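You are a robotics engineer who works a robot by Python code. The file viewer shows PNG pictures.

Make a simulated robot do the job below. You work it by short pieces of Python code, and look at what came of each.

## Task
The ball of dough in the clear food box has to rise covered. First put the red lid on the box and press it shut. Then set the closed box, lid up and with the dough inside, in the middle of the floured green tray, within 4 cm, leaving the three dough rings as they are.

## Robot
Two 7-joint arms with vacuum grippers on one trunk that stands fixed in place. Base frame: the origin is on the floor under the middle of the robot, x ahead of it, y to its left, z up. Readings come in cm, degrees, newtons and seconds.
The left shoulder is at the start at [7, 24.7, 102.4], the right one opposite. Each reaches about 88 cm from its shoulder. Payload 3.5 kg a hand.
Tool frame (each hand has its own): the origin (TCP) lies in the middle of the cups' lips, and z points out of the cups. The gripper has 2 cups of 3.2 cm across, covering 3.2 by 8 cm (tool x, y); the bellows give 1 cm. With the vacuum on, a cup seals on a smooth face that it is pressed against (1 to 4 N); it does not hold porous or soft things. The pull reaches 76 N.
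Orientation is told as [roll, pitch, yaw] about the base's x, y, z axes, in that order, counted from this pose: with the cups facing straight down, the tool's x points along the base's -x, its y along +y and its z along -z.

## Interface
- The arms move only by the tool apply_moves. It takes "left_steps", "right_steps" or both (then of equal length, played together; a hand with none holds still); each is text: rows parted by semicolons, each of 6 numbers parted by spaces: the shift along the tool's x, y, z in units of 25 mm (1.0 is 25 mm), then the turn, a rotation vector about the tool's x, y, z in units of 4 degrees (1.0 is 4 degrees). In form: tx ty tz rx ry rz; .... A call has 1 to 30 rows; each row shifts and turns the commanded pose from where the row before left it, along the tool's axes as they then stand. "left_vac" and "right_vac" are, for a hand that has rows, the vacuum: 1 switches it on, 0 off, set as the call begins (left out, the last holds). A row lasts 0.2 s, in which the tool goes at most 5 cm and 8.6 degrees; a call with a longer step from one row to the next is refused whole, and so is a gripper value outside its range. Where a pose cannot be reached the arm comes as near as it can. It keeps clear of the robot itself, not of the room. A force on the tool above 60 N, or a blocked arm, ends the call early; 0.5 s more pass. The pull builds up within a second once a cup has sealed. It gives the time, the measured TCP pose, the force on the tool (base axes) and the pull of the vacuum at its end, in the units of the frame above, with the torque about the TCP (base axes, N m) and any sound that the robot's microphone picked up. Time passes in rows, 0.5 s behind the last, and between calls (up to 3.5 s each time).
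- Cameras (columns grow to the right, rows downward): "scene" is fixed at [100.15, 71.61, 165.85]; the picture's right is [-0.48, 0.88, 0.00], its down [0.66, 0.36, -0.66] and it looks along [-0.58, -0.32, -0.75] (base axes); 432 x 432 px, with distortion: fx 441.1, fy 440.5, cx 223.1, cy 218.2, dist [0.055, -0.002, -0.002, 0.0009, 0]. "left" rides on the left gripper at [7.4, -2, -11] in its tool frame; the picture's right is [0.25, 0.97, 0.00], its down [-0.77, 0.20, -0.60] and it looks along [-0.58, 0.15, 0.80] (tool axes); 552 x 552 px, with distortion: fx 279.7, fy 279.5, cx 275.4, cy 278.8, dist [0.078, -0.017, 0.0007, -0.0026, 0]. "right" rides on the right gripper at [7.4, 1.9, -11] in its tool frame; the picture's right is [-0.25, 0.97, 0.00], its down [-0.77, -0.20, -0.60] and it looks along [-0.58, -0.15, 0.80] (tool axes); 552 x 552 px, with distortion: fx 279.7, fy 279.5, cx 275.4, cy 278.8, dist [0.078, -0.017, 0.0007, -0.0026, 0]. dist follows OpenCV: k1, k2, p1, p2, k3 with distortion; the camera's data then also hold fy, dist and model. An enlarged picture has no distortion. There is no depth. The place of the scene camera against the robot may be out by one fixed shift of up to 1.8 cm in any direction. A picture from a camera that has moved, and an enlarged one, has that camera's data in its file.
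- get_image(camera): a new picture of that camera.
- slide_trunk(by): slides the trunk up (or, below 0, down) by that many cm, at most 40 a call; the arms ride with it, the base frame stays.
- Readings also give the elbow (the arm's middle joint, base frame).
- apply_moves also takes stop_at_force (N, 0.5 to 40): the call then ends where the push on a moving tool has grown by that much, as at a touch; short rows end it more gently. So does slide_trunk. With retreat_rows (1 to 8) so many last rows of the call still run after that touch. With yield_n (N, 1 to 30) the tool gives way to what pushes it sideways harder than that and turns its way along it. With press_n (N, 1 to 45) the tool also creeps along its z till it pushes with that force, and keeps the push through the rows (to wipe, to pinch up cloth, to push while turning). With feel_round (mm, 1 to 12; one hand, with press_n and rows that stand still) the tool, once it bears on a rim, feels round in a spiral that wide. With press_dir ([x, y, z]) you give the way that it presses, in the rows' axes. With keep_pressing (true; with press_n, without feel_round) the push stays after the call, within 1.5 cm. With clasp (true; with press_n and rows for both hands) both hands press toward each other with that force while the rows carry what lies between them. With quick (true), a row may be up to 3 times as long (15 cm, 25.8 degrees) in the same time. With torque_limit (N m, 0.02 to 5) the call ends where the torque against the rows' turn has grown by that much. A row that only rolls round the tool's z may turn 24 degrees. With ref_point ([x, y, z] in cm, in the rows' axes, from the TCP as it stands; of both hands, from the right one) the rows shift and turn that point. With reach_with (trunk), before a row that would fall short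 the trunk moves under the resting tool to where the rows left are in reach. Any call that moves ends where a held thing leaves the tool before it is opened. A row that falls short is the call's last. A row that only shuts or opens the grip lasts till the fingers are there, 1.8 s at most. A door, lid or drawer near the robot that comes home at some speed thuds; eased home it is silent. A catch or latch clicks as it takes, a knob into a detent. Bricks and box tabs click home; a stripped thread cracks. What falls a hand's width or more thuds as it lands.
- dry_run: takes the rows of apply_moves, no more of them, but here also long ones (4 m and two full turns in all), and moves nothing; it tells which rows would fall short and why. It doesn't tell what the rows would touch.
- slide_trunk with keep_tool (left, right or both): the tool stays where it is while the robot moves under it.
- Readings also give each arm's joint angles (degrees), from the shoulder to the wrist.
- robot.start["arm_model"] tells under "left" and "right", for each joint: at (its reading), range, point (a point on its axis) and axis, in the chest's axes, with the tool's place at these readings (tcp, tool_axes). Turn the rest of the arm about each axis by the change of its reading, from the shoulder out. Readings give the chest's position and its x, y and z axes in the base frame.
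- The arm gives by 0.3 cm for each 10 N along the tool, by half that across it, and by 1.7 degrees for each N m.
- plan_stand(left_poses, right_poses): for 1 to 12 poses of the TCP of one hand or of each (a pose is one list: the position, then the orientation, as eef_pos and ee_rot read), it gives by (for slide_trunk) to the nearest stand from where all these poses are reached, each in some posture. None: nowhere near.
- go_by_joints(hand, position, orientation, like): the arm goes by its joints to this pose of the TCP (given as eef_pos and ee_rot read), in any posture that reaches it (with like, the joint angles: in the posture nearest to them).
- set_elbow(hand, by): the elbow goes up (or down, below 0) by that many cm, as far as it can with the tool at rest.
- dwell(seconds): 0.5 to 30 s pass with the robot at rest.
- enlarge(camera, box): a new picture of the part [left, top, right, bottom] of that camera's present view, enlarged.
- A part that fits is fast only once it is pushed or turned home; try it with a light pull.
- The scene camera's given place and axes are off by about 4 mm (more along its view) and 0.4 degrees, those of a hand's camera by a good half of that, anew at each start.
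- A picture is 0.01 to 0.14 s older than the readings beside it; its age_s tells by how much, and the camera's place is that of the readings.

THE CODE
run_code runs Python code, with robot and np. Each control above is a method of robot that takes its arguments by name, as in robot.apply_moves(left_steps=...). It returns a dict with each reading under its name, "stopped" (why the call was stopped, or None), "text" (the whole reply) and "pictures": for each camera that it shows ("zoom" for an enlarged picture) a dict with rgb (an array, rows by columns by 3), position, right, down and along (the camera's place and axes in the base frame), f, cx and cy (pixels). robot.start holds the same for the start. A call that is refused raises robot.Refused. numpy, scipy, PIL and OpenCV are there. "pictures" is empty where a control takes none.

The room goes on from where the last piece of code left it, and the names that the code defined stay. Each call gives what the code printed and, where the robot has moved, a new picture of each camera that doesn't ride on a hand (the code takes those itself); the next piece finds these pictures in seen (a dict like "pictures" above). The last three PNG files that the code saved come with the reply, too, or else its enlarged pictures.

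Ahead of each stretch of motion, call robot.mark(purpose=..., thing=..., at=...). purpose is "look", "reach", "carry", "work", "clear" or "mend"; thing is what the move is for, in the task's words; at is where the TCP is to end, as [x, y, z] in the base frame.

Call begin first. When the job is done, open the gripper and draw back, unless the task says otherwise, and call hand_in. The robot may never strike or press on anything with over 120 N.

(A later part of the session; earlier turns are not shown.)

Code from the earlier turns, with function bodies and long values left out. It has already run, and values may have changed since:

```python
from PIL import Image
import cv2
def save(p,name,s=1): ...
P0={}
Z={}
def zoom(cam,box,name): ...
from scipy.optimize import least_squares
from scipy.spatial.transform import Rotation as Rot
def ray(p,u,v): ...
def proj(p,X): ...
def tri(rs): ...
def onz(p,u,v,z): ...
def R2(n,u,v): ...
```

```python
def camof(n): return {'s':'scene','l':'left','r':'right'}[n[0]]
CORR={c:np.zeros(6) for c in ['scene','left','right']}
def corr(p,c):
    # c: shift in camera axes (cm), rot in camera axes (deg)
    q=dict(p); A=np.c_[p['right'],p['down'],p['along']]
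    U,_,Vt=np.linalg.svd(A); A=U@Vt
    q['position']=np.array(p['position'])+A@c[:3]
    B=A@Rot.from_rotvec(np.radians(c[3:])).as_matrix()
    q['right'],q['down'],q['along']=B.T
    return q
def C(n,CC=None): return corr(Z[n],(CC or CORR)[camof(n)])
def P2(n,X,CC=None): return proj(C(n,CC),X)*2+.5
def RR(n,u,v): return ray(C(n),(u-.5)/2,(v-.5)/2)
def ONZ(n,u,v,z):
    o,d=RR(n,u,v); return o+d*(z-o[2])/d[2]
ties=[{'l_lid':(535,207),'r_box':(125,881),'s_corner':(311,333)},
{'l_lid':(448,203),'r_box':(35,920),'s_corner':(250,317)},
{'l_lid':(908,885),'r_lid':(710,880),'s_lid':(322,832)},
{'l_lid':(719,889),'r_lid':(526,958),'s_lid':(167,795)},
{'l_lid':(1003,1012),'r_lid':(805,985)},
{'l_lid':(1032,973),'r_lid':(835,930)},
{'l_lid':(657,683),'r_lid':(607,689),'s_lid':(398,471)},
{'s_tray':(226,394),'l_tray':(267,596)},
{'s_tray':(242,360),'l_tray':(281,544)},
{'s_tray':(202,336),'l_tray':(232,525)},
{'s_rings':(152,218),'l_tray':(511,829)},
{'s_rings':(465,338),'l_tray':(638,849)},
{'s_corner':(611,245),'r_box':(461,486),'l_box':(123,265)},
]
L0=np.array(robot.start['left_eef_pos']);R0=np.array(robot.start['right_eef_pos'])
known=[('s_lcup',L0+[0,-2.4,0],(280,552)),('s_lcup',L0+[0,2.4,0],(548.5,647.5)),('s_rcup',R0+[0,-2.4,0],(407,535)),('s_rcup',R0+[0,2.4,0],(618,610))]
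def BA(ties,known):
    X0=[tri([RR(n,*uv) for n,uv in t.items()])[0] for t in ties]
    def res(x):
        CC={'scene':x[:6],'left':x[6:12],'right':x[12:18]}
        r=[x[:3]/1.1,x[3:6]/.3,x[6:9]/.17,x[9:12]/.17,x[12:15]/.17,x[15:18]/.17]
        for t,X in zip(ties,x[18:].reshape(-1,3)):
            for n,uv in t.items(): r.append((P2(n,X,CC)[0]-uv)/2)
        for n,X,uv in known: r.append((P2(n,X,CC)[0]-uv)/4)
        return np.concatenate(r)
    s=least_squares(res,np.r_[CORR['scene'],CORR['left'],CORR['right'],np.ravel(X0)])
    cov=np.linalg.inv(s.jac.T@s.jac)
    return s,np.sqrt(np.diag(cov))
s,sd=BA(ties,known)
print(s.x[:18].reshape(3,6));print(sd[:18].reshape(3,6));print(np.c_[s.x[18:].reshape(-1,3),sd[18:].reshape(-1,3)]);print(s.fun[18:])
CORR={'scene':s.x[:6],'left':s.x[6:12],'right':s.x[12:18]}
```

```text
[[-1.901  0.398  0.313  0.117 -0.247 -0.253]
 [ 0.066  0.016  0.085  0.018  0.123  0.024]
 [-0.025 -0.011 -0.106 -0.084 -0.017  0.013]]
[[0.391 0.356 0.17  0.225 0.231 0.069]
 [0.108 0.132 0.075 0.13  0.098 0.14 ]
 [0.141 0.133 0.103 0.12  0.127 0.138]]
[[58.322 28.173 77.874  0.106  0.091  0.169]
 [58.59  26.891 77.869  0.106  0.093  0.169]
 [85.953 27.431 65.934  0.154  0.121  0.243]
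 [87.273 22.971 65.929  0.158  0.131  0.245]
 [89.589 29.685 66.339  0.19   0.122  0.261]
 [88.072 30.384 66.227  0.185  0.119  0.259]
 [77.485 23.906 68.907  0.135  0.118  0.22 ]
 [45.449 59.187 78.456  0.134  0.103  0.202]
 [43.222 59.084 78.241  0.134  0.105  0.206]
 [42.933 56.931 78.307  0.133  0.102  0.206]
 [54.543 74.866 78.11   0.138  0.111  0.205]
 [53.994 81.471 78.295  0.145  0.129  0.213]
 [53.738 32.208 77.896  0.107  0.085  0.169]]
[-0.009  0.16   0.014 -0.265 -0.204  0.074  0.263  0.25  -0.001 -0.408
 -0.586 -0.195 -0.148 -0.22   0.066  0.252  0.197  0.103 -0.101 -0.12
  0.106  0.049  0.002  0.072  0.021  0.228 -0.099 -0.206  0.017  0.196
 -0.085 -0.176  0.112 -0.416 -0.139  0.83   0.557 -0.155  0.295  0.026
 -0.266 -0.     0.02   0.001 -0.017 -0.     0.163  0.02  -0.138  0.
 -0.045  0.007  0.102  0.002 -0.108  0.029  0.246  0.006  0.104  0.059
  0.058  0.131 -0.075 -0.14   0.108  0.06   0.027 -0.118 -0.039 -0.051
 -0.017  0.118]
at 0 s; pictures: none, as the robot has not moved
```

```python
from scipy.spatial import ConvexHull
def redmask(rgb):
    a=rgb.astype(float); r,g,b=a[...,0],a[...,1],a[...,2]
    return ((r-g)>22)&(r>1.55*g)&(abs(g-b)<0.2*r)
def red_contour(n):
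    big=cv2.resize(Z[n]['rgb'],None,fx=2,fy=2,interpolation=cv2.INTER_CUBIC)
    m=redmask(big).astype(np.uint8)
    m=cv2.morphologyEx(m,cv2.MORPH_OPEN,np.ones((5,5),np.uint8))
    cs,_=cv2.findContours(m,cv2.RETR_EXTERNAL,cv2.CHAIN_APPROX_NONE)
    c=max(cs,key=cv2.contourArea)[:,0,:].astype(float)
    return c
def rrect(a,b,r,n=10):
    pts=[]
    for k,(sx,sy) in enumerate([(1,1),(-1,1),(-1,-1),(1,-1)]):
        t=np.linspace(0,np.pi/2,n)+k*np.pi/2
        pts.append(np.c_[sx*(a-r)+r*np.cos(t),sy*(b-r)+r*np.sin(t)])
    return np.vstack(pts)
def lidpts(a,b,r,h,fl):
    # origin at top of the rim; x short, y long
    L=[np.c_[rrect(a,b,r),np.full(40,-h)]]
    for t in np.linspace(0,np.pi/2,5):
        i=fl*(1-np.cos(t)); L.append(np.c_[rrect(a-i,b-i,r-i),np.full(40,-fl+fl*np.sin(t))])
    return np.vstack(L)
def RPY(r): return Rot.from_euler('xyz',r,degrees=True).as_matrix()
def hulldist(uv,c):
    H=ConvexHull(uv); return (c@H.equations[:,:2].T+H.equations[:,2]).max(1)
def overlay(n,curves,pts=None,name=None,closed=True):
    big=cv2.resize(Z[n]['rgb'],None,fx=2,fy=2,interpolation=cv2.INTER_CUBIC).copy()
    for c in curves: cv2.polylines(big,[np.round(c*16).astype(np.int32)],closed,(255,255,0),1,cv2.LINE_AA,4)
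    if pts is not None:
        for p in pts: cv2.circle(big,(int(round(p[0])),int(round(p[1]))),1,(0,0,255),-1)
    Image.fromarray(big).save((name or n+'_o')+'.png')
def hull(uv): return uv[ConvexHull(uv).vertices]
cont={n:red_contour(n)[::6] for n in ['s_lid','r_lid','l_lid']}
c=cont['r_lid']; cont['r_lid']=c[c[:,0]>215]
c=cont['l_lid']; cont['l_lid']=c[(c[:,1]-278)-(c[:,0]-452)*(632-278)/(823-452)>12]
def res(x):
    X=lidpts(*x[6:11])@RPY(x[3:6]).T+x[:3]
    return np.concatenate([hulldist(P2(n,X),c) for n,c in cont.items()])
s=least_squares(res,[73,24,69,0,0,45,4.7,8.5,2.2,1.5,.4],loss='soft_l1',f_scale=1.5)
print(s.x,np.std(s.fun),np.sqrt(np.diag(np.linalg.inv(s.jac.T@s.jac))))
LID=s.x.copy()
X=lidpts(*LID[6:11])@RPY(LID[3:6]).T+LID[:3]
for n,c in cont.items(): overlay(n,[hull(P2(n,X))],c)
```

```text
[74.509 21.296 68.288 -2.152 -6.128 45.673  4.84   8.44   2.969  1.611
 -0.042] 2.015611879347197 [0.003 0.003 0.007 0.038 0.058 0.026 0.005 0.005 0.01  0.014 0.007]
at 0 s; pictures: s_lid_o.png, r_lid_o.png, l_lid_o.png
```

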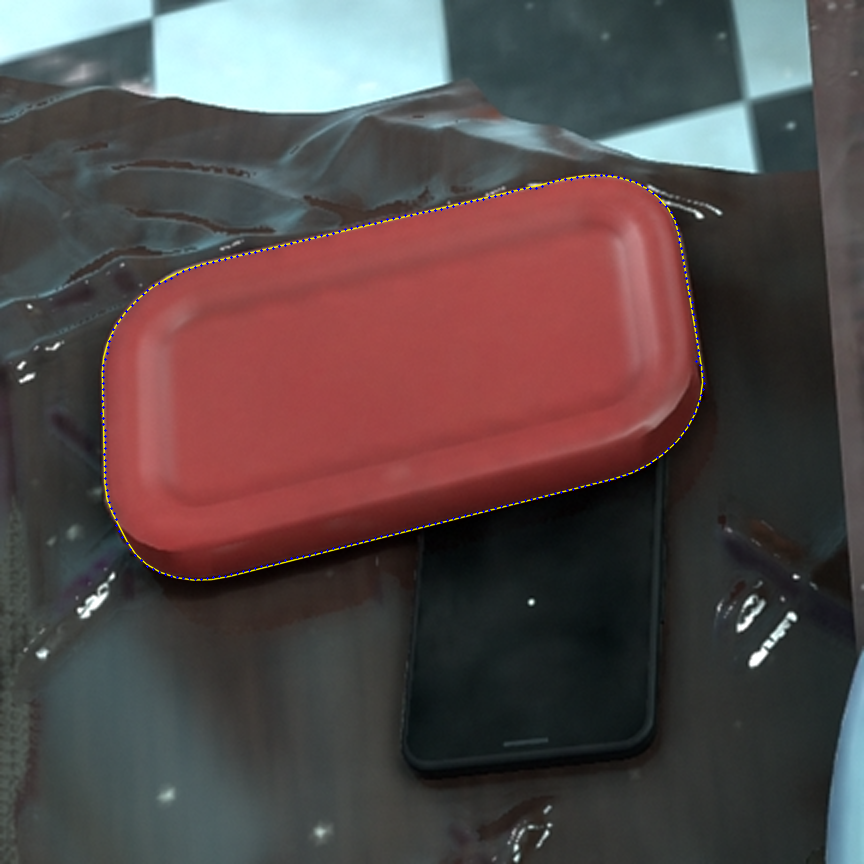

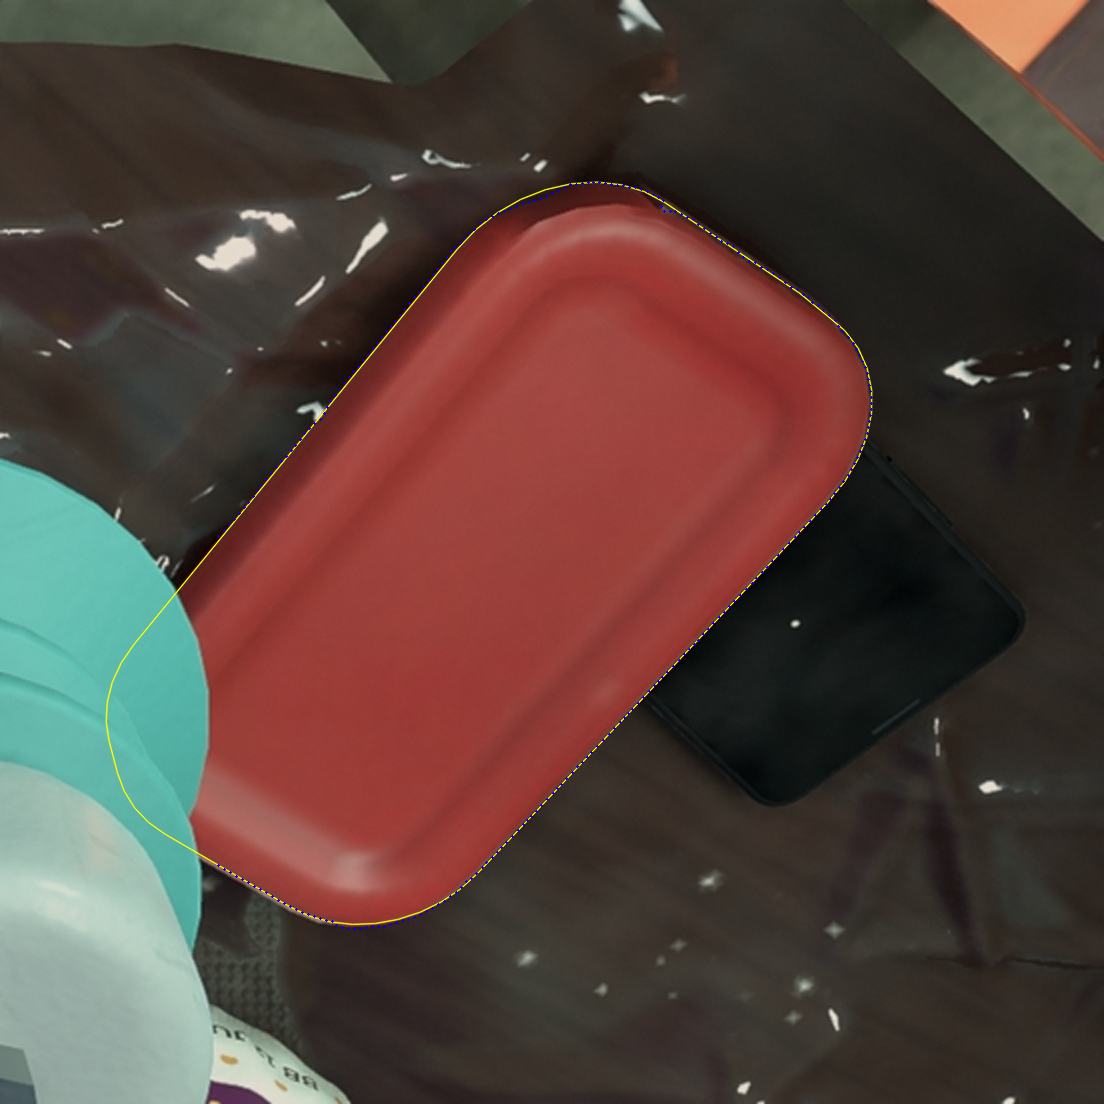

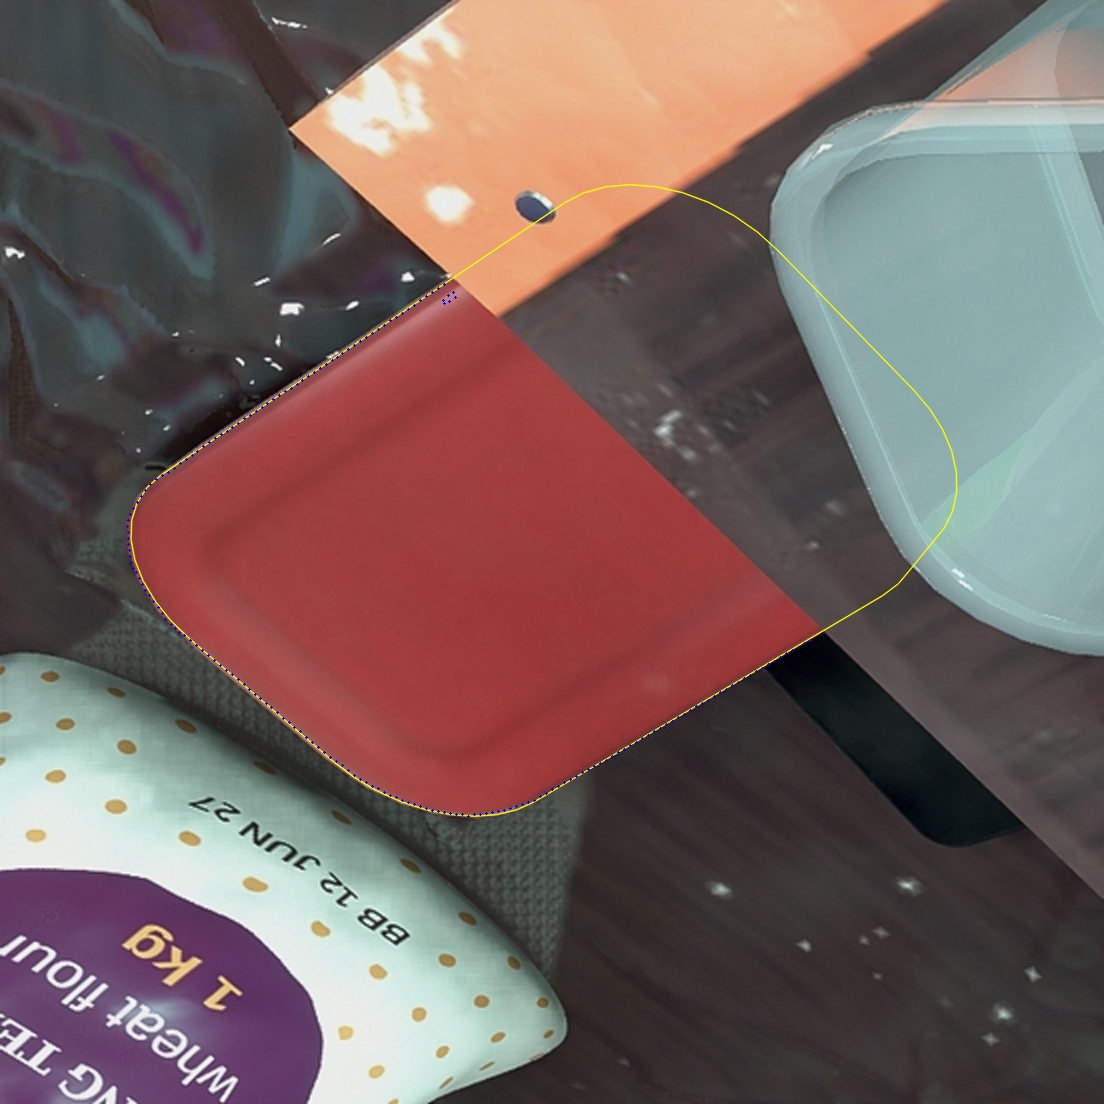

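```python
bp={'s_box':np.array([(240,209),(280,213),(400,235),(500,254),(600,272),(690,290),(720,304),(745,330),(760,365),(760,400),(750,450),(735,520),(722,555),(700,575),(660,592),(620,594),(500,568),(400,545),(300,524),(200,503),(140,488),(115,468),(102,435),(103,405),(125,340),(155,260),(180,228),(210,213)],float),
'l_box':np.array([(880,346),(700,349),(500,352),(300,355),(210,361),(165,383),(122,425),(107,470),(112,525),(160,640),(210,760),(245,815),(300,862),(370,893),(440,904),(600,903),(880,898)],float),
'r_box':np.array([(1100,268),(1030,325),(975,395),(935,470),(922,540),(925,680),(932,820),(945,875),(975,908),(1020,928),(1070,935)],float)}
def boxpts(a,b,r,h): return np.vstack([np.c_[rrect(a,b,r),np.zeros(40)],np.c_[rrect(a,b,r),np.full(40,-h)]])
def boxX(x): return boxpts(*x[4:8])@RPY([0,0,x[3]]).T+x[:3]
def res(x): return np.concatenate([hulldist(P2(n,boxX(x)),c) for n,c in bp.items()])
s=least_squares(res,[55,42,84,15,4.5,8,2.5,.4],loss='soft_l1',f_scale=1.5)
print(s.x,np.std(s.fun),np.sqrt(np.diag(np.linalg.inv(s.jac.T@s.jac))))
BOX=s.x.copy()
for n,c in bp.items(): overlay(n,[hull(P2(n,boxX(BOX)))],c)
```

```text
[53.822 42.994 83.841 15.777  4.519  8.127  2.575  0.347] 1.5675758717348875 [0.006 0.007 0.012 0.076 0.01  0.009 0.025 0.023]
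at 0 s; pictures: s_box_o.png, l_box_o.png, r_box_o.png
```

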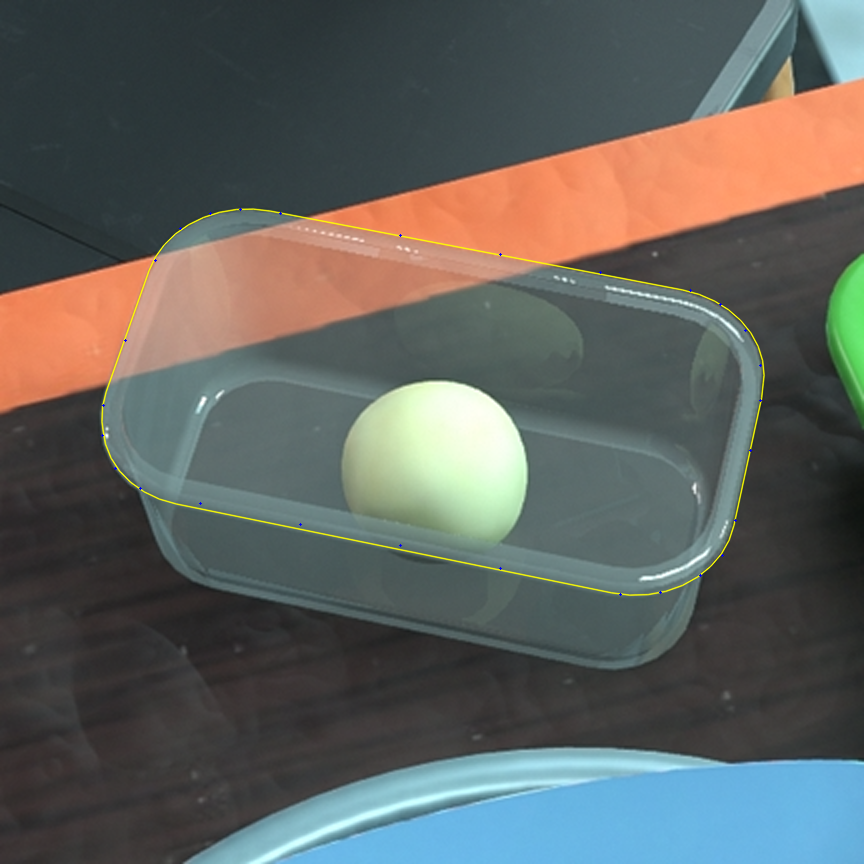

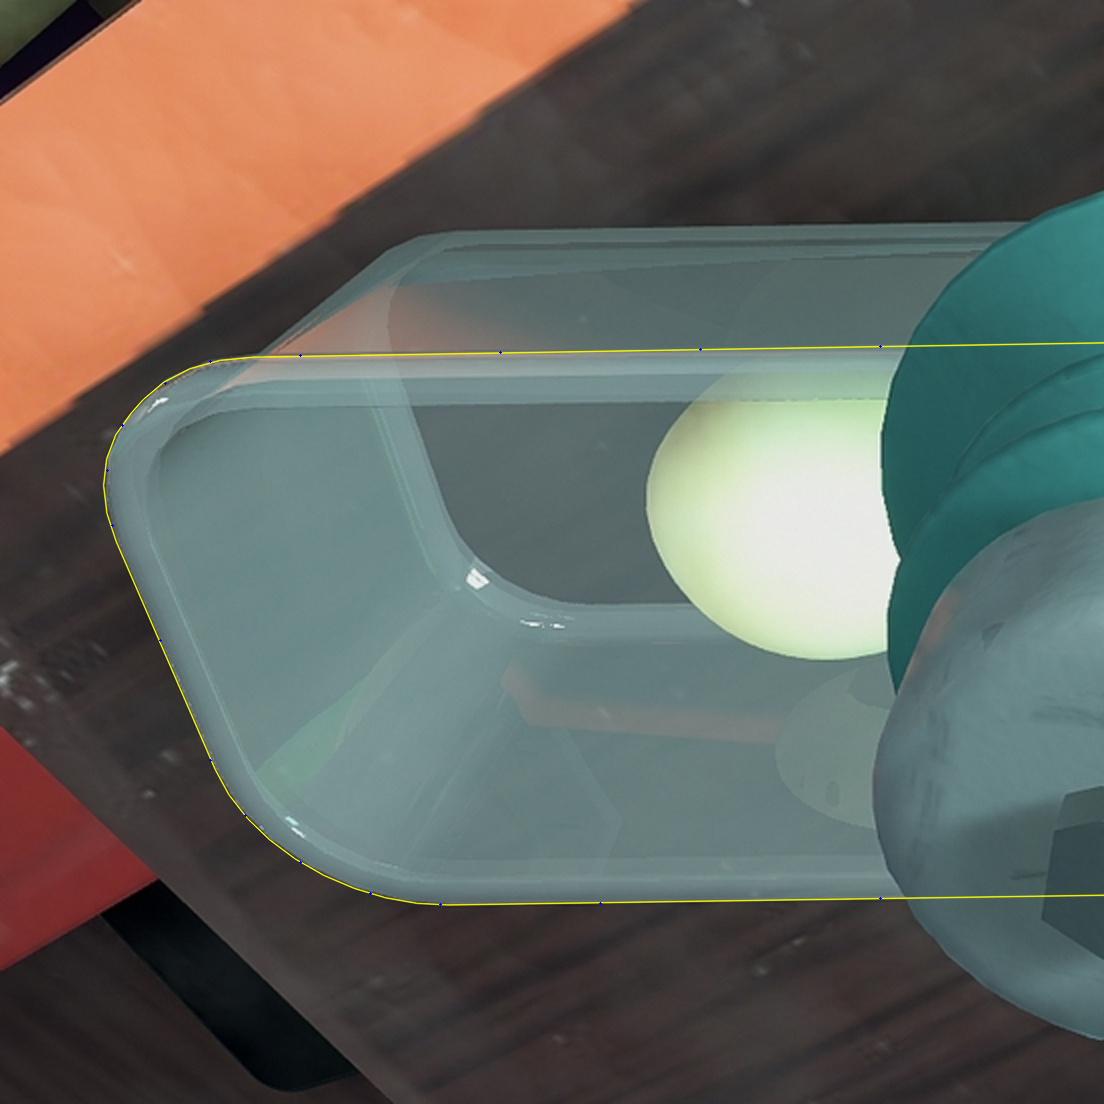

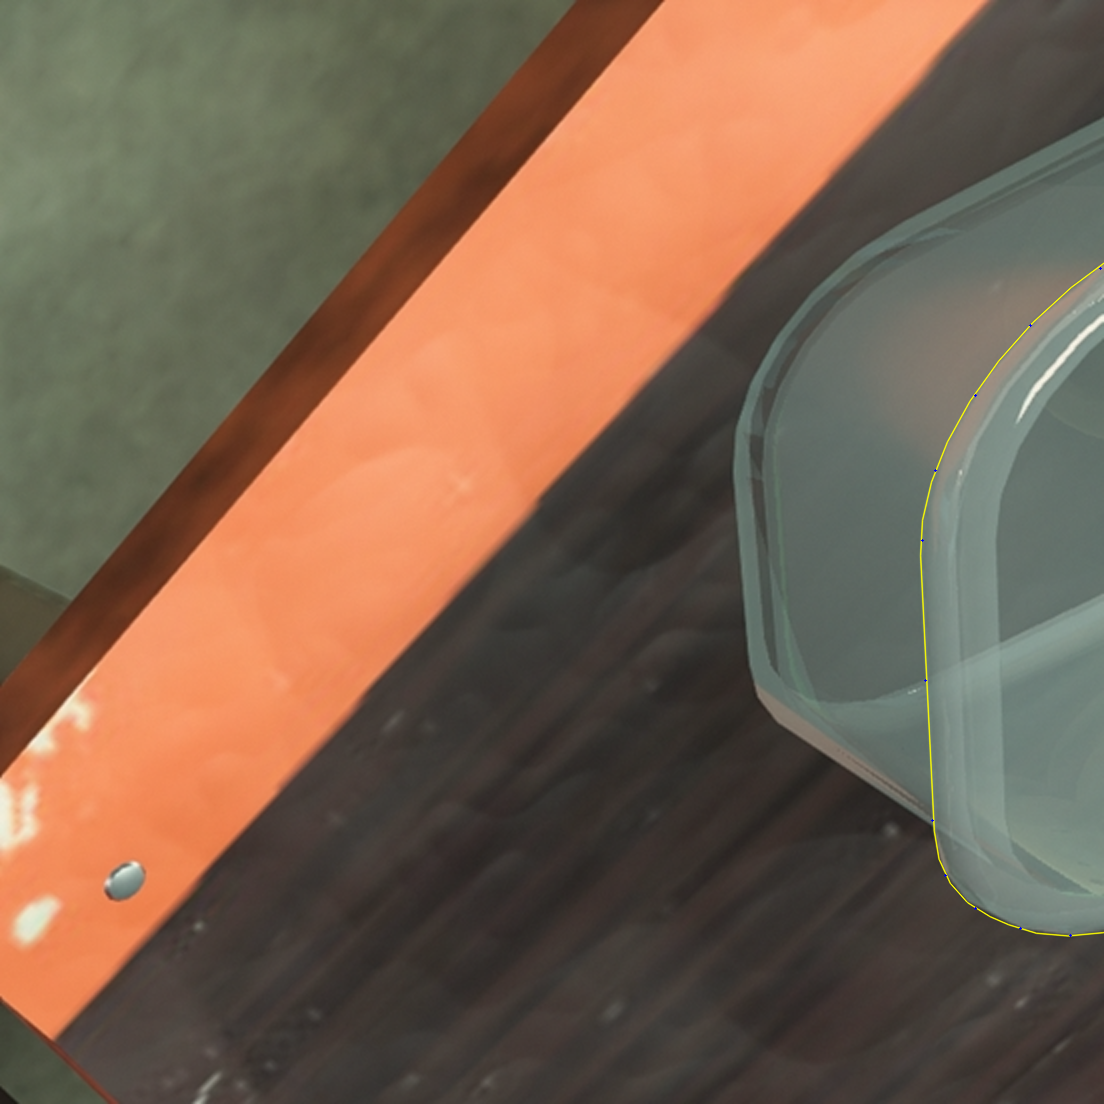

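```python
tp={'l_tray':np.array([(100,506),(300,385),(500,262),(700,140),(800,80),(860,64),(910,77),(938,120),(970,310),(1010,550),(1050,800),(1067,905),(1055,940),(1020,962),(800,1022),(600,1077),(46,575),(65,530)],float),
's_tray':np.array([(100,230),(300,181),(500,128),(570,112),(620,124),(700,224),(800,353),(860,432),(58,280),(72,245),(100,400),(150,520),(190,610)],float)}
def res(x): return np.concatenate([hulldist(P2(n,boxX(x)),c) for n,c in tp.items()])
s=least_squares(res,[45,78,84,45,21,15,3,.4],loss='soft_l1',f_scale=1.5)
print(s.x,np.std(s.fun)); TRAY=s.x.copy()
for n,c in tp.items(): overlay(n,[hull(P2(n,boxX(TRAY)))],c)
Z['s_0']=P0['scene']
for z in (85,90,95):
    print(z,[ONZ('s_0',u,v,z) for u,v in [(302,830),(654,830),(470,643),(545,648),(325,712)]])
R_DOWN=np.diag([-1.,1,-1])
def toolR(rpy): return RPY(rpy)@R_DOWN
def rpyof(R): return Rot.from_matrix(R@R_DOWN.T).as_euler('xyz',degrees=True)
poses=[list(LID[:3]-[0,0,.6])+list(LID[3:6]),[53.8,43,84,0,0,15.8],[TRAY[0],TRAY[1],84.5,0,0,45]]
print(robot.plan_stand(left_poses=[[float(v) for v in p] for p in poses])['text'])
```

```text
[48.491 74.868 82.654 47.485 21.086 15.346  3.259  1.184] 6.664236779491032
85 [array([84.56 , 46.409, 85.   ]), array([69.729, 73.03 , 85.   ]), array([61.709, 50.776, 85.   ]), array([58.54 , 57.606, 85.   ]), array([74.792, 42.106, 85.   ])]
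90 [array([85.592, 47.876, 90.   ]), array([71.683, 72.841, 90.   ]), array([64.163, 51.971, 90.   ]), array([61.191, 58.376, 90.   ]), array([76.431, 43.841, 90.   ])]
95 [array([86.624, 49.343, 95.   ]), array([73.638, 72.651, 95.   ]), array([66.616, 53.167, 95.   ]), array([63.842, 59.146, 95.   ]), array([78.071, 45.576, 95.   ])]
by: None
at 0 s; pictures: scene, l_tray_o.png, s_tray_o.png
```

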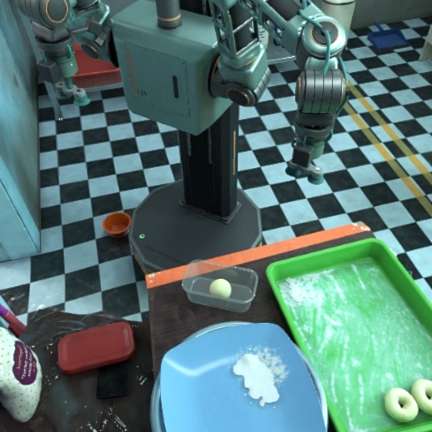

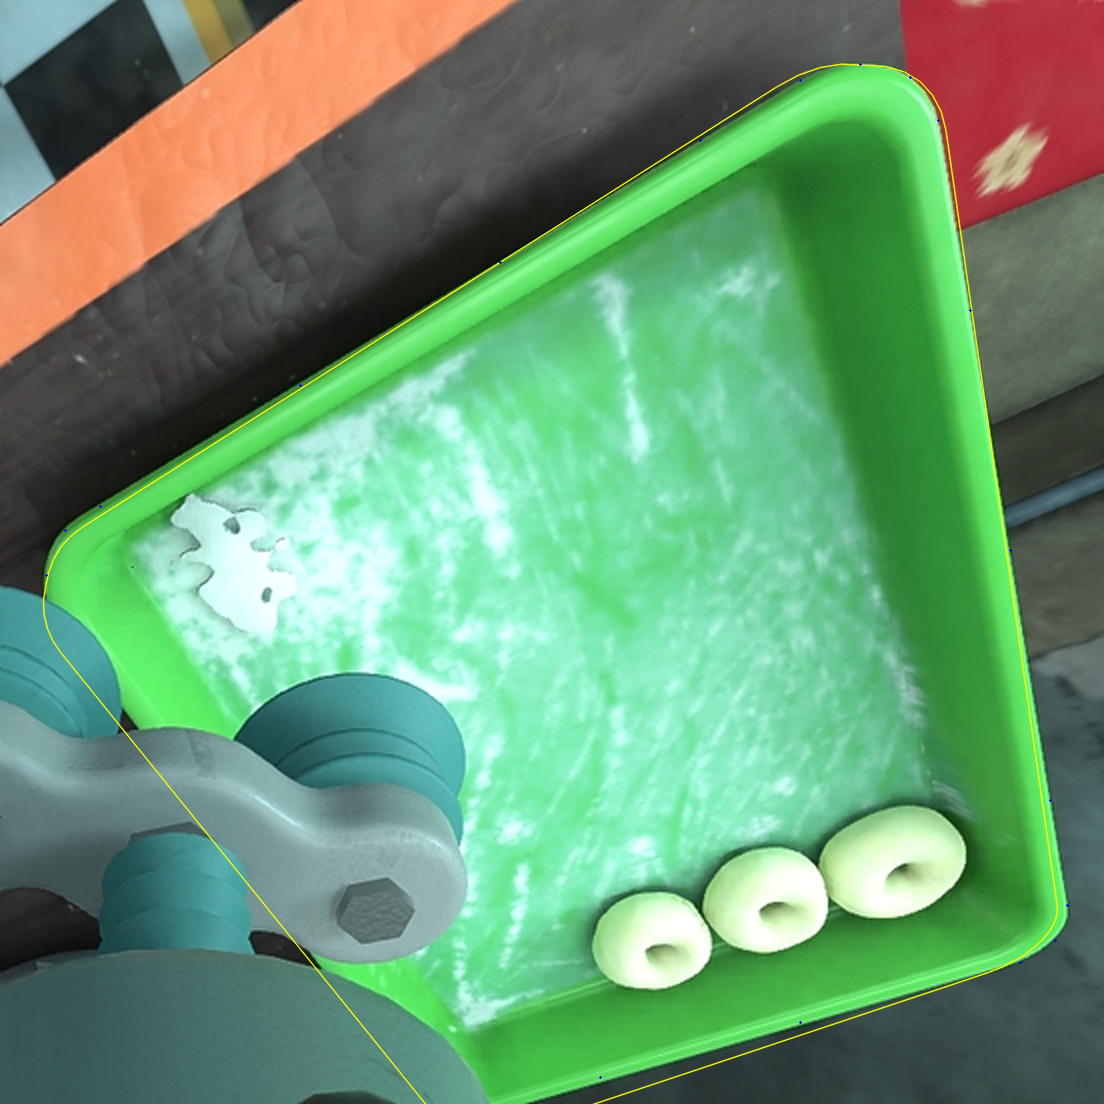

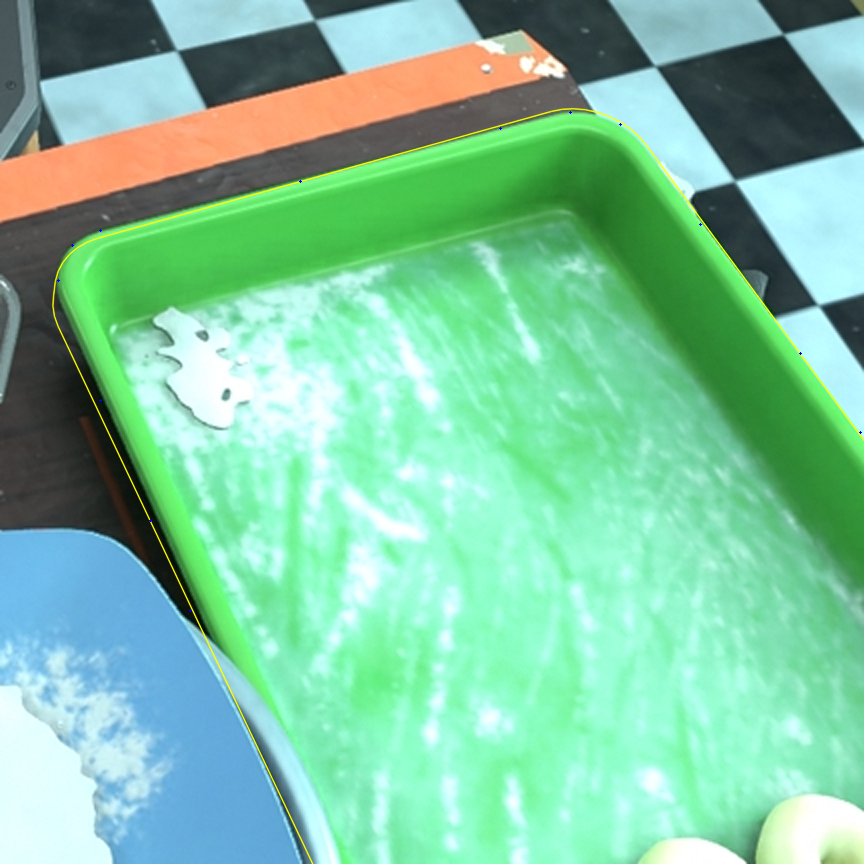

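```python
def green_contour(n):
    big=cv2.resize(Z[n]['rgb'],None,fx=2,fy=2,interpolation=cv2.INTER_CUBIC).astype(float)
    r,g,b=big[...,0],big[...,1],big[...,2]
    m=((g>1.4*r)&(g>1.4*b)&(g>70)).astype(np.uint8)
    m=cv2.morphologyEx(m,cv2.MORPH_OPEN,np.ones((5,5),np.uint8))
    cs,_=cv2.findContours(m,cv2.RETR_EXTERNAL,cv2.CHAIN_APPROX_NONE)
    c=max(cs,key=cv2.contourArea)[:,0,:].astype(float)
    d=hulldist(c,c); c=c[d>-2.5]
    H=big.shape[0]
    return c[(c.min(1)>3)&(c.max(1)<H-4)]
tp={n:green_contour(n)[::10] for n in ['l_tray','s_tray','s_0']}
for n in tp: print(n,len(tp[n]))
def res(x): return np.concatenate([hulldist(P2(n,boxX(x)),c) for n,c in tp.items()])
s=least_squares(res,[48,75,84,47,21,15,3,.4],loss='soft_l1',f_scale=1.5)
print(s.x,np.std(s.fun)); TRAY=s.x.copy()
for n,c in tp.items(): overlay(n,[hull(P2(n,boxX(TRAY)))],c)
for p in poses:
    print(np.array(p),robot.plan_stand(left_poses=[[float(v) for v in p]])['text'],robot.plan_stand(right_poses=[[float(v) for v in p]])['text'])
```

```text
l_tray 228
s_tray 131
s_0 54
[48.204 74.692 82.433 47.103 21.078 15.376  3.905  0.081] 5.786474676273547
[74.509 21.296 67.688 -2.152 -6.128 45.673] by: -20.0 by: None
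[53.8 43.  84.   0.   0.  15.8] by: 0.0 by: None
[48.491 74.868 84.5    0.     0.    45.   ] by: 0.0 by: None
at 0 s; pictures: scene, l_tray_o.png, s_tray_o.png, s_0_o.png
```

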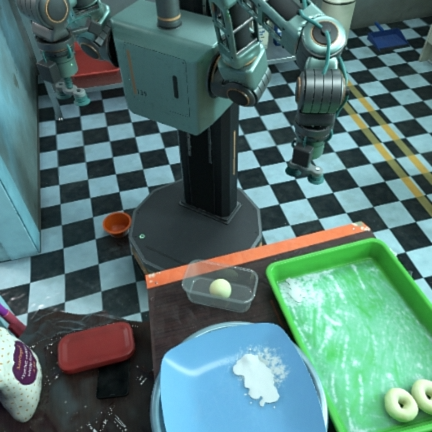

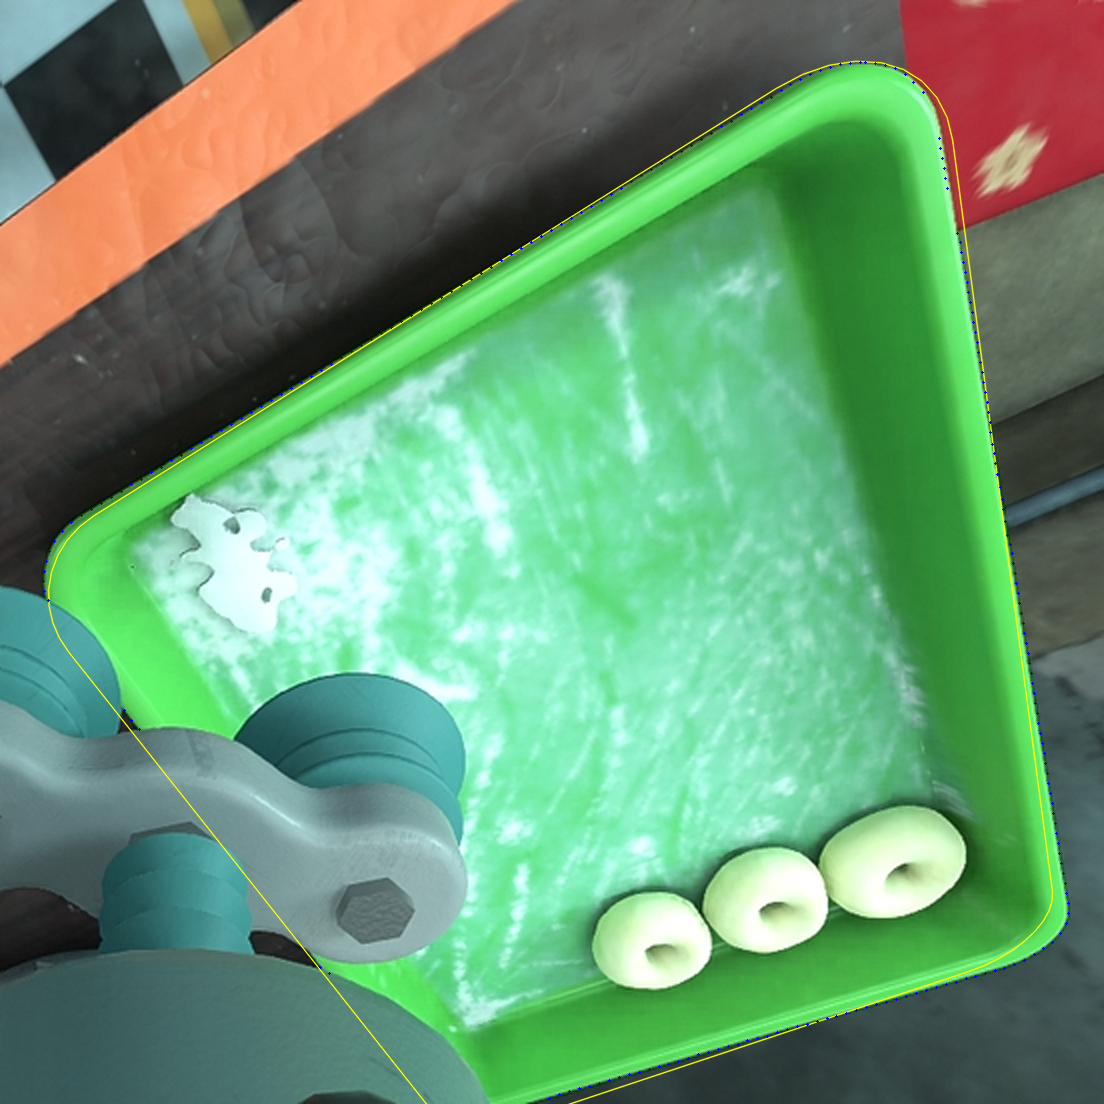

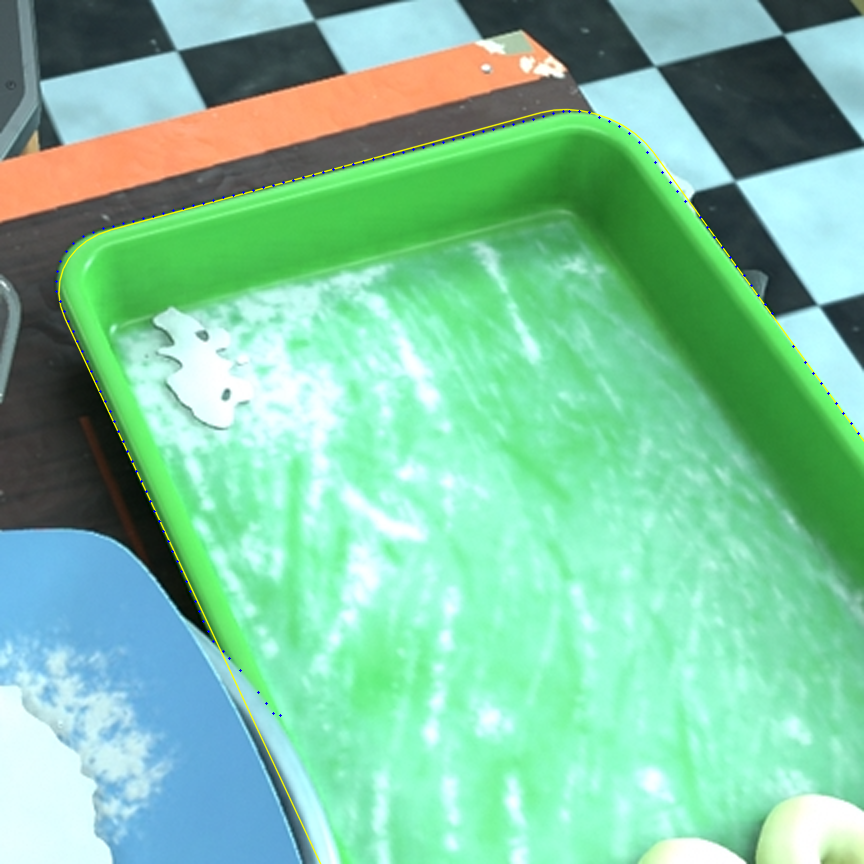

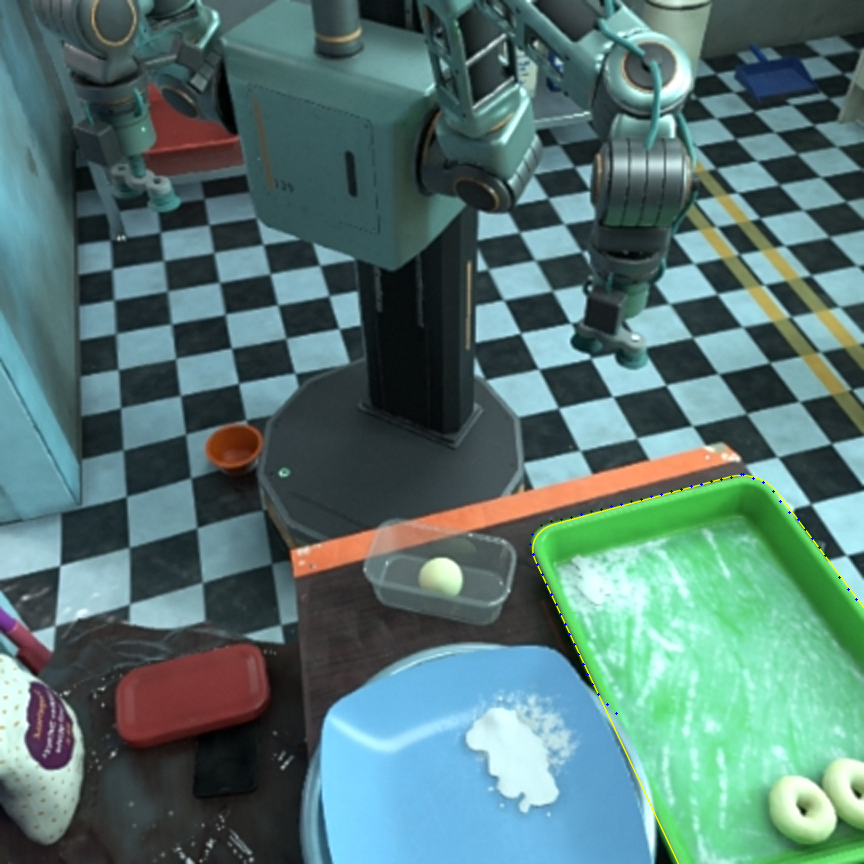

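```python
def trayX(x): return boxpts(*x[4:8])@RPY([x[8],x[9],x[3]]).T+x[:3]
tp['s_tray']=tp['s_tray'][tp['s_tray'][:,1]<620]
def res(x): return np.concatenate([hulldist(P2(n,trayX(x)),tp[n]) for n in ['l_tray','s_tray']])
s=least_squares(res,[48,75,84,47,21,15,3,.4,0,0],loss='soft_l1',f_scale=1.5); print(s.x,np.std(s.fun))
def pose_of(r,h='left'): return np.array(r[h+'_eef_pos'],float),toolR(r[h+'_ee_rot'])
def rows_from(poses):
    out=[]
    for (p0,R0_),(p1,R1) in zip(poses[:-1],poses[1:]):
        out.append(np.r_[R0_.T@(p1-p0)/2.5,np.degrees(Rot.from_matrix(R0_.T@R1).as_rotvec())/4])
    return np.array(out)
def txt(rows): return '; '.join(' '.join('%.4f'%v for v in r) for r in rows)
def ease(n,ramp=.25):
    t=(np.arange(n)+.5)/n; v=np.minimum(1,np.minimum(t,1-t)/ramp); return np.r_[0,np.cumsum(v)/v.sum()]
def path(a,b,n,ctrl=(),ramp=.25):
    from math import comb
    cp=np.array([a[0],*ctrl,b[0]],float);k=len(cp)-1
    u=np.linspace(0,1,400); B=sum(comb(k,i)*(u**i*(1-u)**(k-i))[:,None]*cp[i] for i in range(k+1))
    L=np.r_[0,np.cumsum(np.linalg.norm(np.diff(B,axis=0),axis=1))]; L=L/max(L[-1],1e-9)
    rv=Rot.from_matrix(a[1].T@b[1]).as_rotvec()
    return [(np.array([np.interp(s_,L,B[:,j]) for j in range(3)]),a[1]@Rot.from_rotvec(rv*s_).as_matrix()) for s_ in ease(n,ramp)]
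cur=pose_of(robot.start)
nl=RPY(LID[3:6])[:,2]; print(nl)
for up in (12,15,18,20):
    pre=(LID[:3]+3*nl+[0,0,up],toolR(LID[3:6])); g=(LID[:3]-1.2*nl+[0,0,up],toolR(LID[3:6]))
    ps=path(cur,pre,16)+path(pre,g,3)[1:]
    print(up,robot.dry_run(left_steps=txt(rows_from(ps)))['text'])
```

```text
[47.136 73.065 83.257 46.457 19.154 15.082  3.05  -0.258  1.467 -3.777] 2.8187528707646616
[-0.101 -0.05   0.994]
12 every row is in reach
15 every row is in reach
18 every row is in reach
20 every row is in reach
at 0 s; pictures: scene
```

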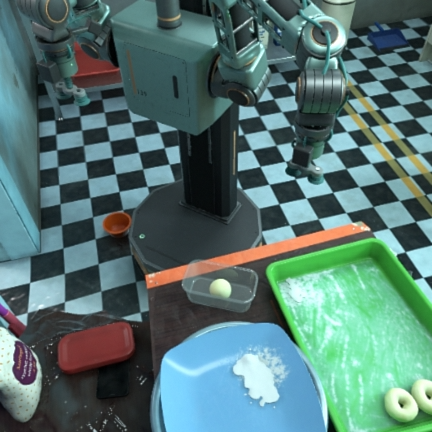

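```python
for up in (0,4,8):
    pre=(LID[:3]+3*nl+[0,0,up],toolR(LID[3:6])); g=(LID[:3]-1.2*nl+[0,0,up],toolR(LID[3:6]))
    ps=path(cur,pre,16)+path(pre,g,3)[1:]
    print(up,robot.dry_run(left_steps=txt(rows_from(ps)))['text'])
for up in (12,16,20):
  for rp in ([0,-3,45.7],[0,0,45.7]):
    pre=(LID[:3]+3*nl+[0,0,up],toolR(rp)); g=(LID[:3]-1.2*nl+[0,0,up],toolR(rp))
    ps=path(cur,pre,16)+path(pre,g,3)[1:]
    print(up,rp,robot.dry_run(left_steps=txt(rows_from(ps)))['text'])
fc=[ONZ('l_tray',u,v,78.2) for u,v in [(130,535),(770,175),(975,850),(465,1035),(860,520),(920,740),(590,985)]]
print(np.array(fc))
print([ONZ('s_tray',u,v,78.2) for u,v in [(112,328),(570,212),(860,590),(270,660)]])
print('edge',[ONZ('s_0',u,v,77.9) for u,v in [(292,551),(306,760)]])
print('cab',ONZ('s_0',80,503,0))
print('phone',[tri([RR('s_lid',*a),RR('r_lid',*b)]) for a,b in [((526,742),(897,717))]])
zoom('right',[385,190,440,245],'r_tab')
zoom('scene',[105,320,155,370],'s_tab')
```

```text
0 every row is in reach
4 every row is in reach
8 every row is in reach
12 [0, -3, 45.7] every row is in reach
12 [0, 0, 45.7] every row is in reach
16 [0, -3, 45.7] every row is in reach
16 [0, 0, 45.7] every row is in reach
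20 [0, -3, 45.7] every row is in reach
20 [0, 0, 45.7] every row is in reach
[[44.403 53.149 78.2  ]
 [27.153 70.353 78.2  ]
 [49.855 97.867 78.2  ]
 [69.523 79.348 78.2  ]
 [36.475 80.906 78.2  ]
 [44.866 90.555 78.2  ]
 [63.748 84.261 78.2  ]]
[array([44.532, 52.961, 78.2  ]), array([27.169, 70.109, 78.2  ]), array([41.118, 87.121, 78.2  ]), array([56.626, 65.812, 78.2  ])]
edge [array([57.763, 24.869, 77.9  ]), array([77.496, 40.814, 77.9  ])]
cab [ 31.858 -66.436   0.   ]
phone [(array([81.433, 31.189, 66.872]), [0.01903577507911142, 0.019035775079111136])]
r_tab (552, 552, 3) {'position': array([ 38.32,   5.21, 123.65]), 'right': array([0.253, 0.968, 0.001]), 'down': array([ 0.771, -0.202,  0.604]), 'along': array([ 0.585, -0.152, -0.797]), 'f': 2843.9, 'cx': -1093.5, 'cy': 889.5, 'age_s': 0.035}
s_tab (432, 432, 3) {'position': array([100.15,  71.61, 165.85]), 'right': array([-0.479,  0.877,  0.   ]), 'down': array([ 0.656,  0.358, -0.664]), 'along': array([-0.583, -0.319, -0.748]), 'f': 3825.3, 'cx': 1019.4, 'cy': -879.9, 'age_s': 0.051}
at 0 s; pictures: scene, r_tab.png, s_tab.png
```

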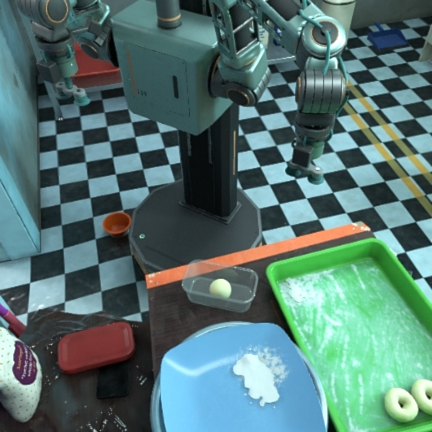

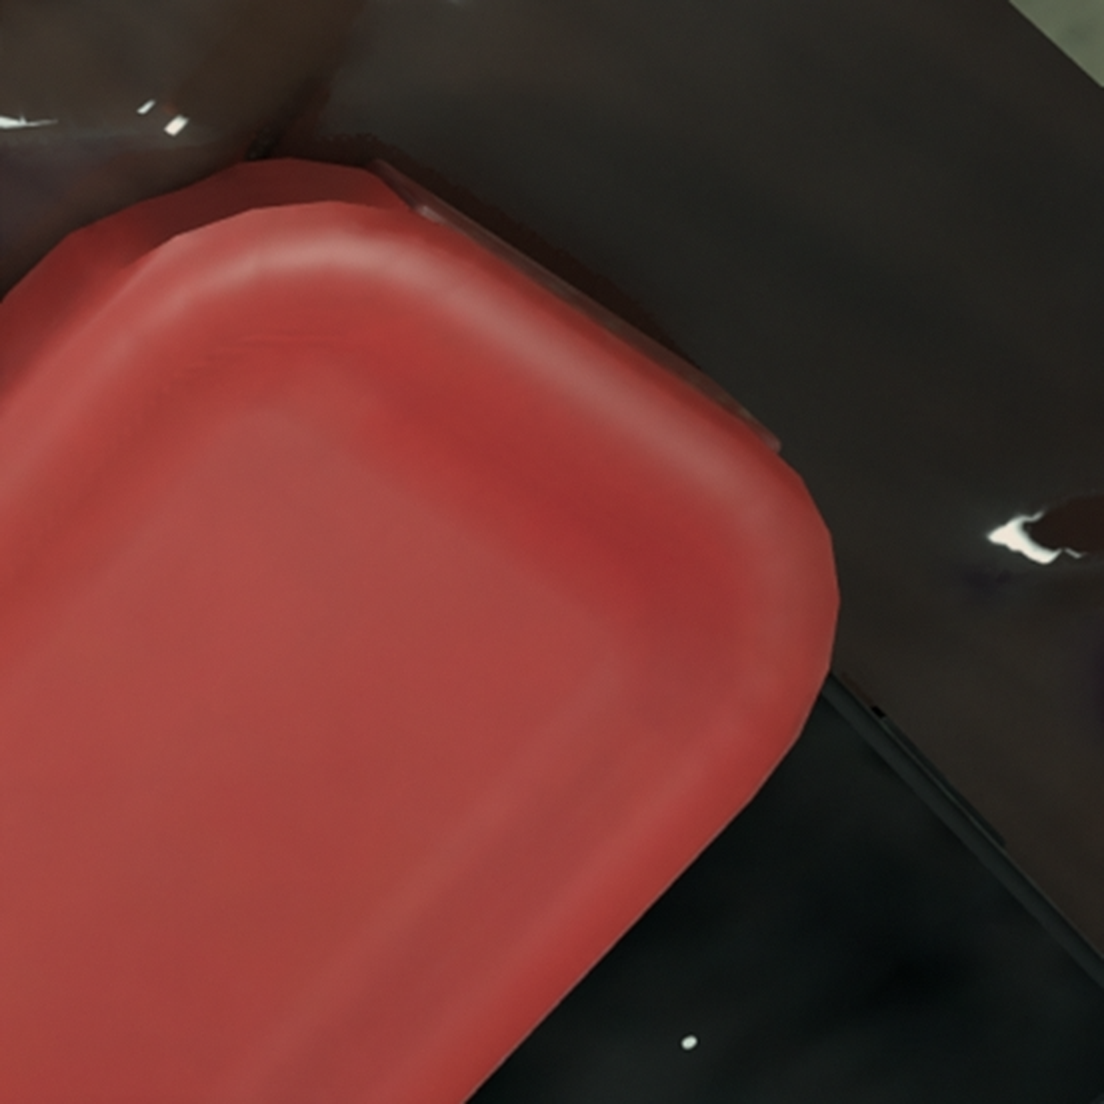

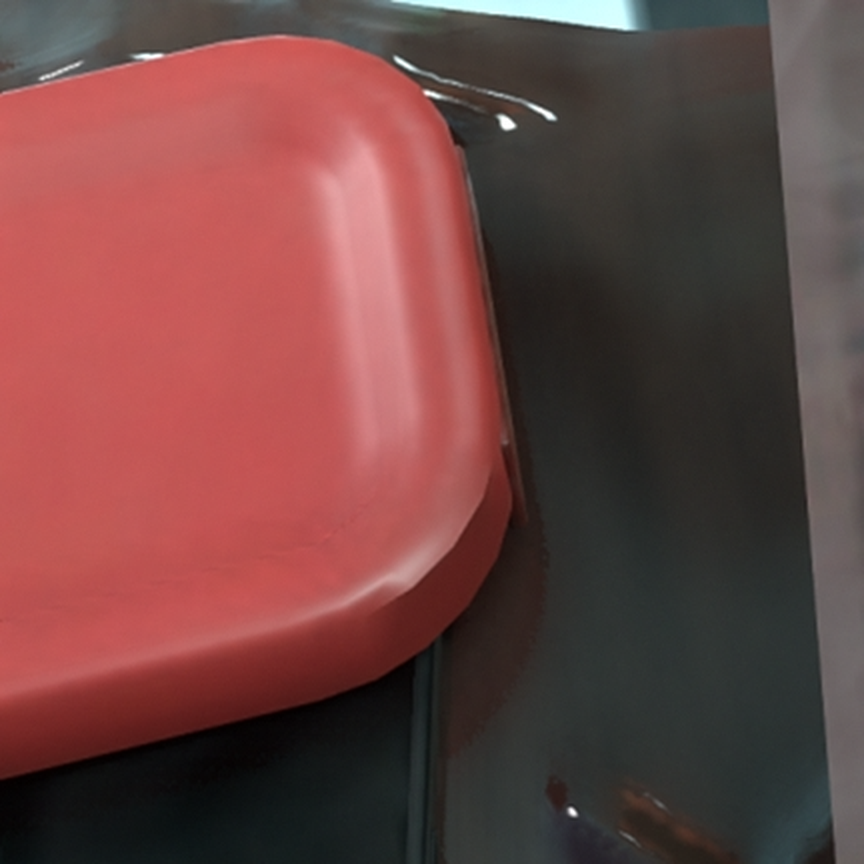

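```python
def show(r):
    print({k:r[k] for k in r if k in('stopped','t','chest position') or k.startswith('left') or 'sound' in k})
pre=(LID[:3]+3*nl+[0,0,12],toolR(LID[3:6]))
ps=path(cur,pre,19,ctrl=[(68,26,101)])
rows=rows_from(ps); print(np.linalg.norm(rows[:,:3],axis=1).max()*2.5)
d=robot.dry_run(left_steps=txt(rows))['text']; print(d)
if 'every row' in d:
    robot.mark(purpose='reach',thing='red lid',at=[float(v) for v in LID[:3]])
    r=robot.apply_moves(left_steps=txt(rows)); print(r['text'])
    p=robot.get_image(camera='left')['pictures']['left']; Z['l_1']=p; save(p,'l_1.png',2)
```

```text
3.9433482824684813
every row is in reach
t: 4.3
left_eef_pos: [74.36, 21.19, 83.16]
left_ee_rot: [-1.8, -6.1, 45.6]
left_force: [0.4, -0.2, 0.8]
left_moment: [0.01, 0.0, 0.03]
left_pull: 0.0
left_joint angles: [113.0, -6.0, -6.9, 48.1, -10.4, -59.1, 57.9]
left_elbow: [40.7, 21.49, 113.27]
right_eef_pos: [45.73, 3.32, 112.57]
right_ee_rot: [0.0, 0.1, 0.0]
right_force: [-0.9, -0.3, 0.1]
right_moment: [0.01, 0.01, 0.0]
right_pull: 0.1
right_joint angles: [156.6, -10.2, 52.6, 74.5, 62.2, -75.8, -9.2]
right_elbow: [22.52, -15.9, 133.48]
left joints allow a turn about the tool's z of: [280.0, -180.0]
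trunk travel left (down, up): [-51.9, 32.1]
chest position: [-0.03, 0.06, 102.35]
chest axes: [[1.0, 0.0, 0.0], [0.0, 1.0, 0.0], [0.0, 0.0, 1.0]]
at 4 s; pictures: scene, l_1.png
```

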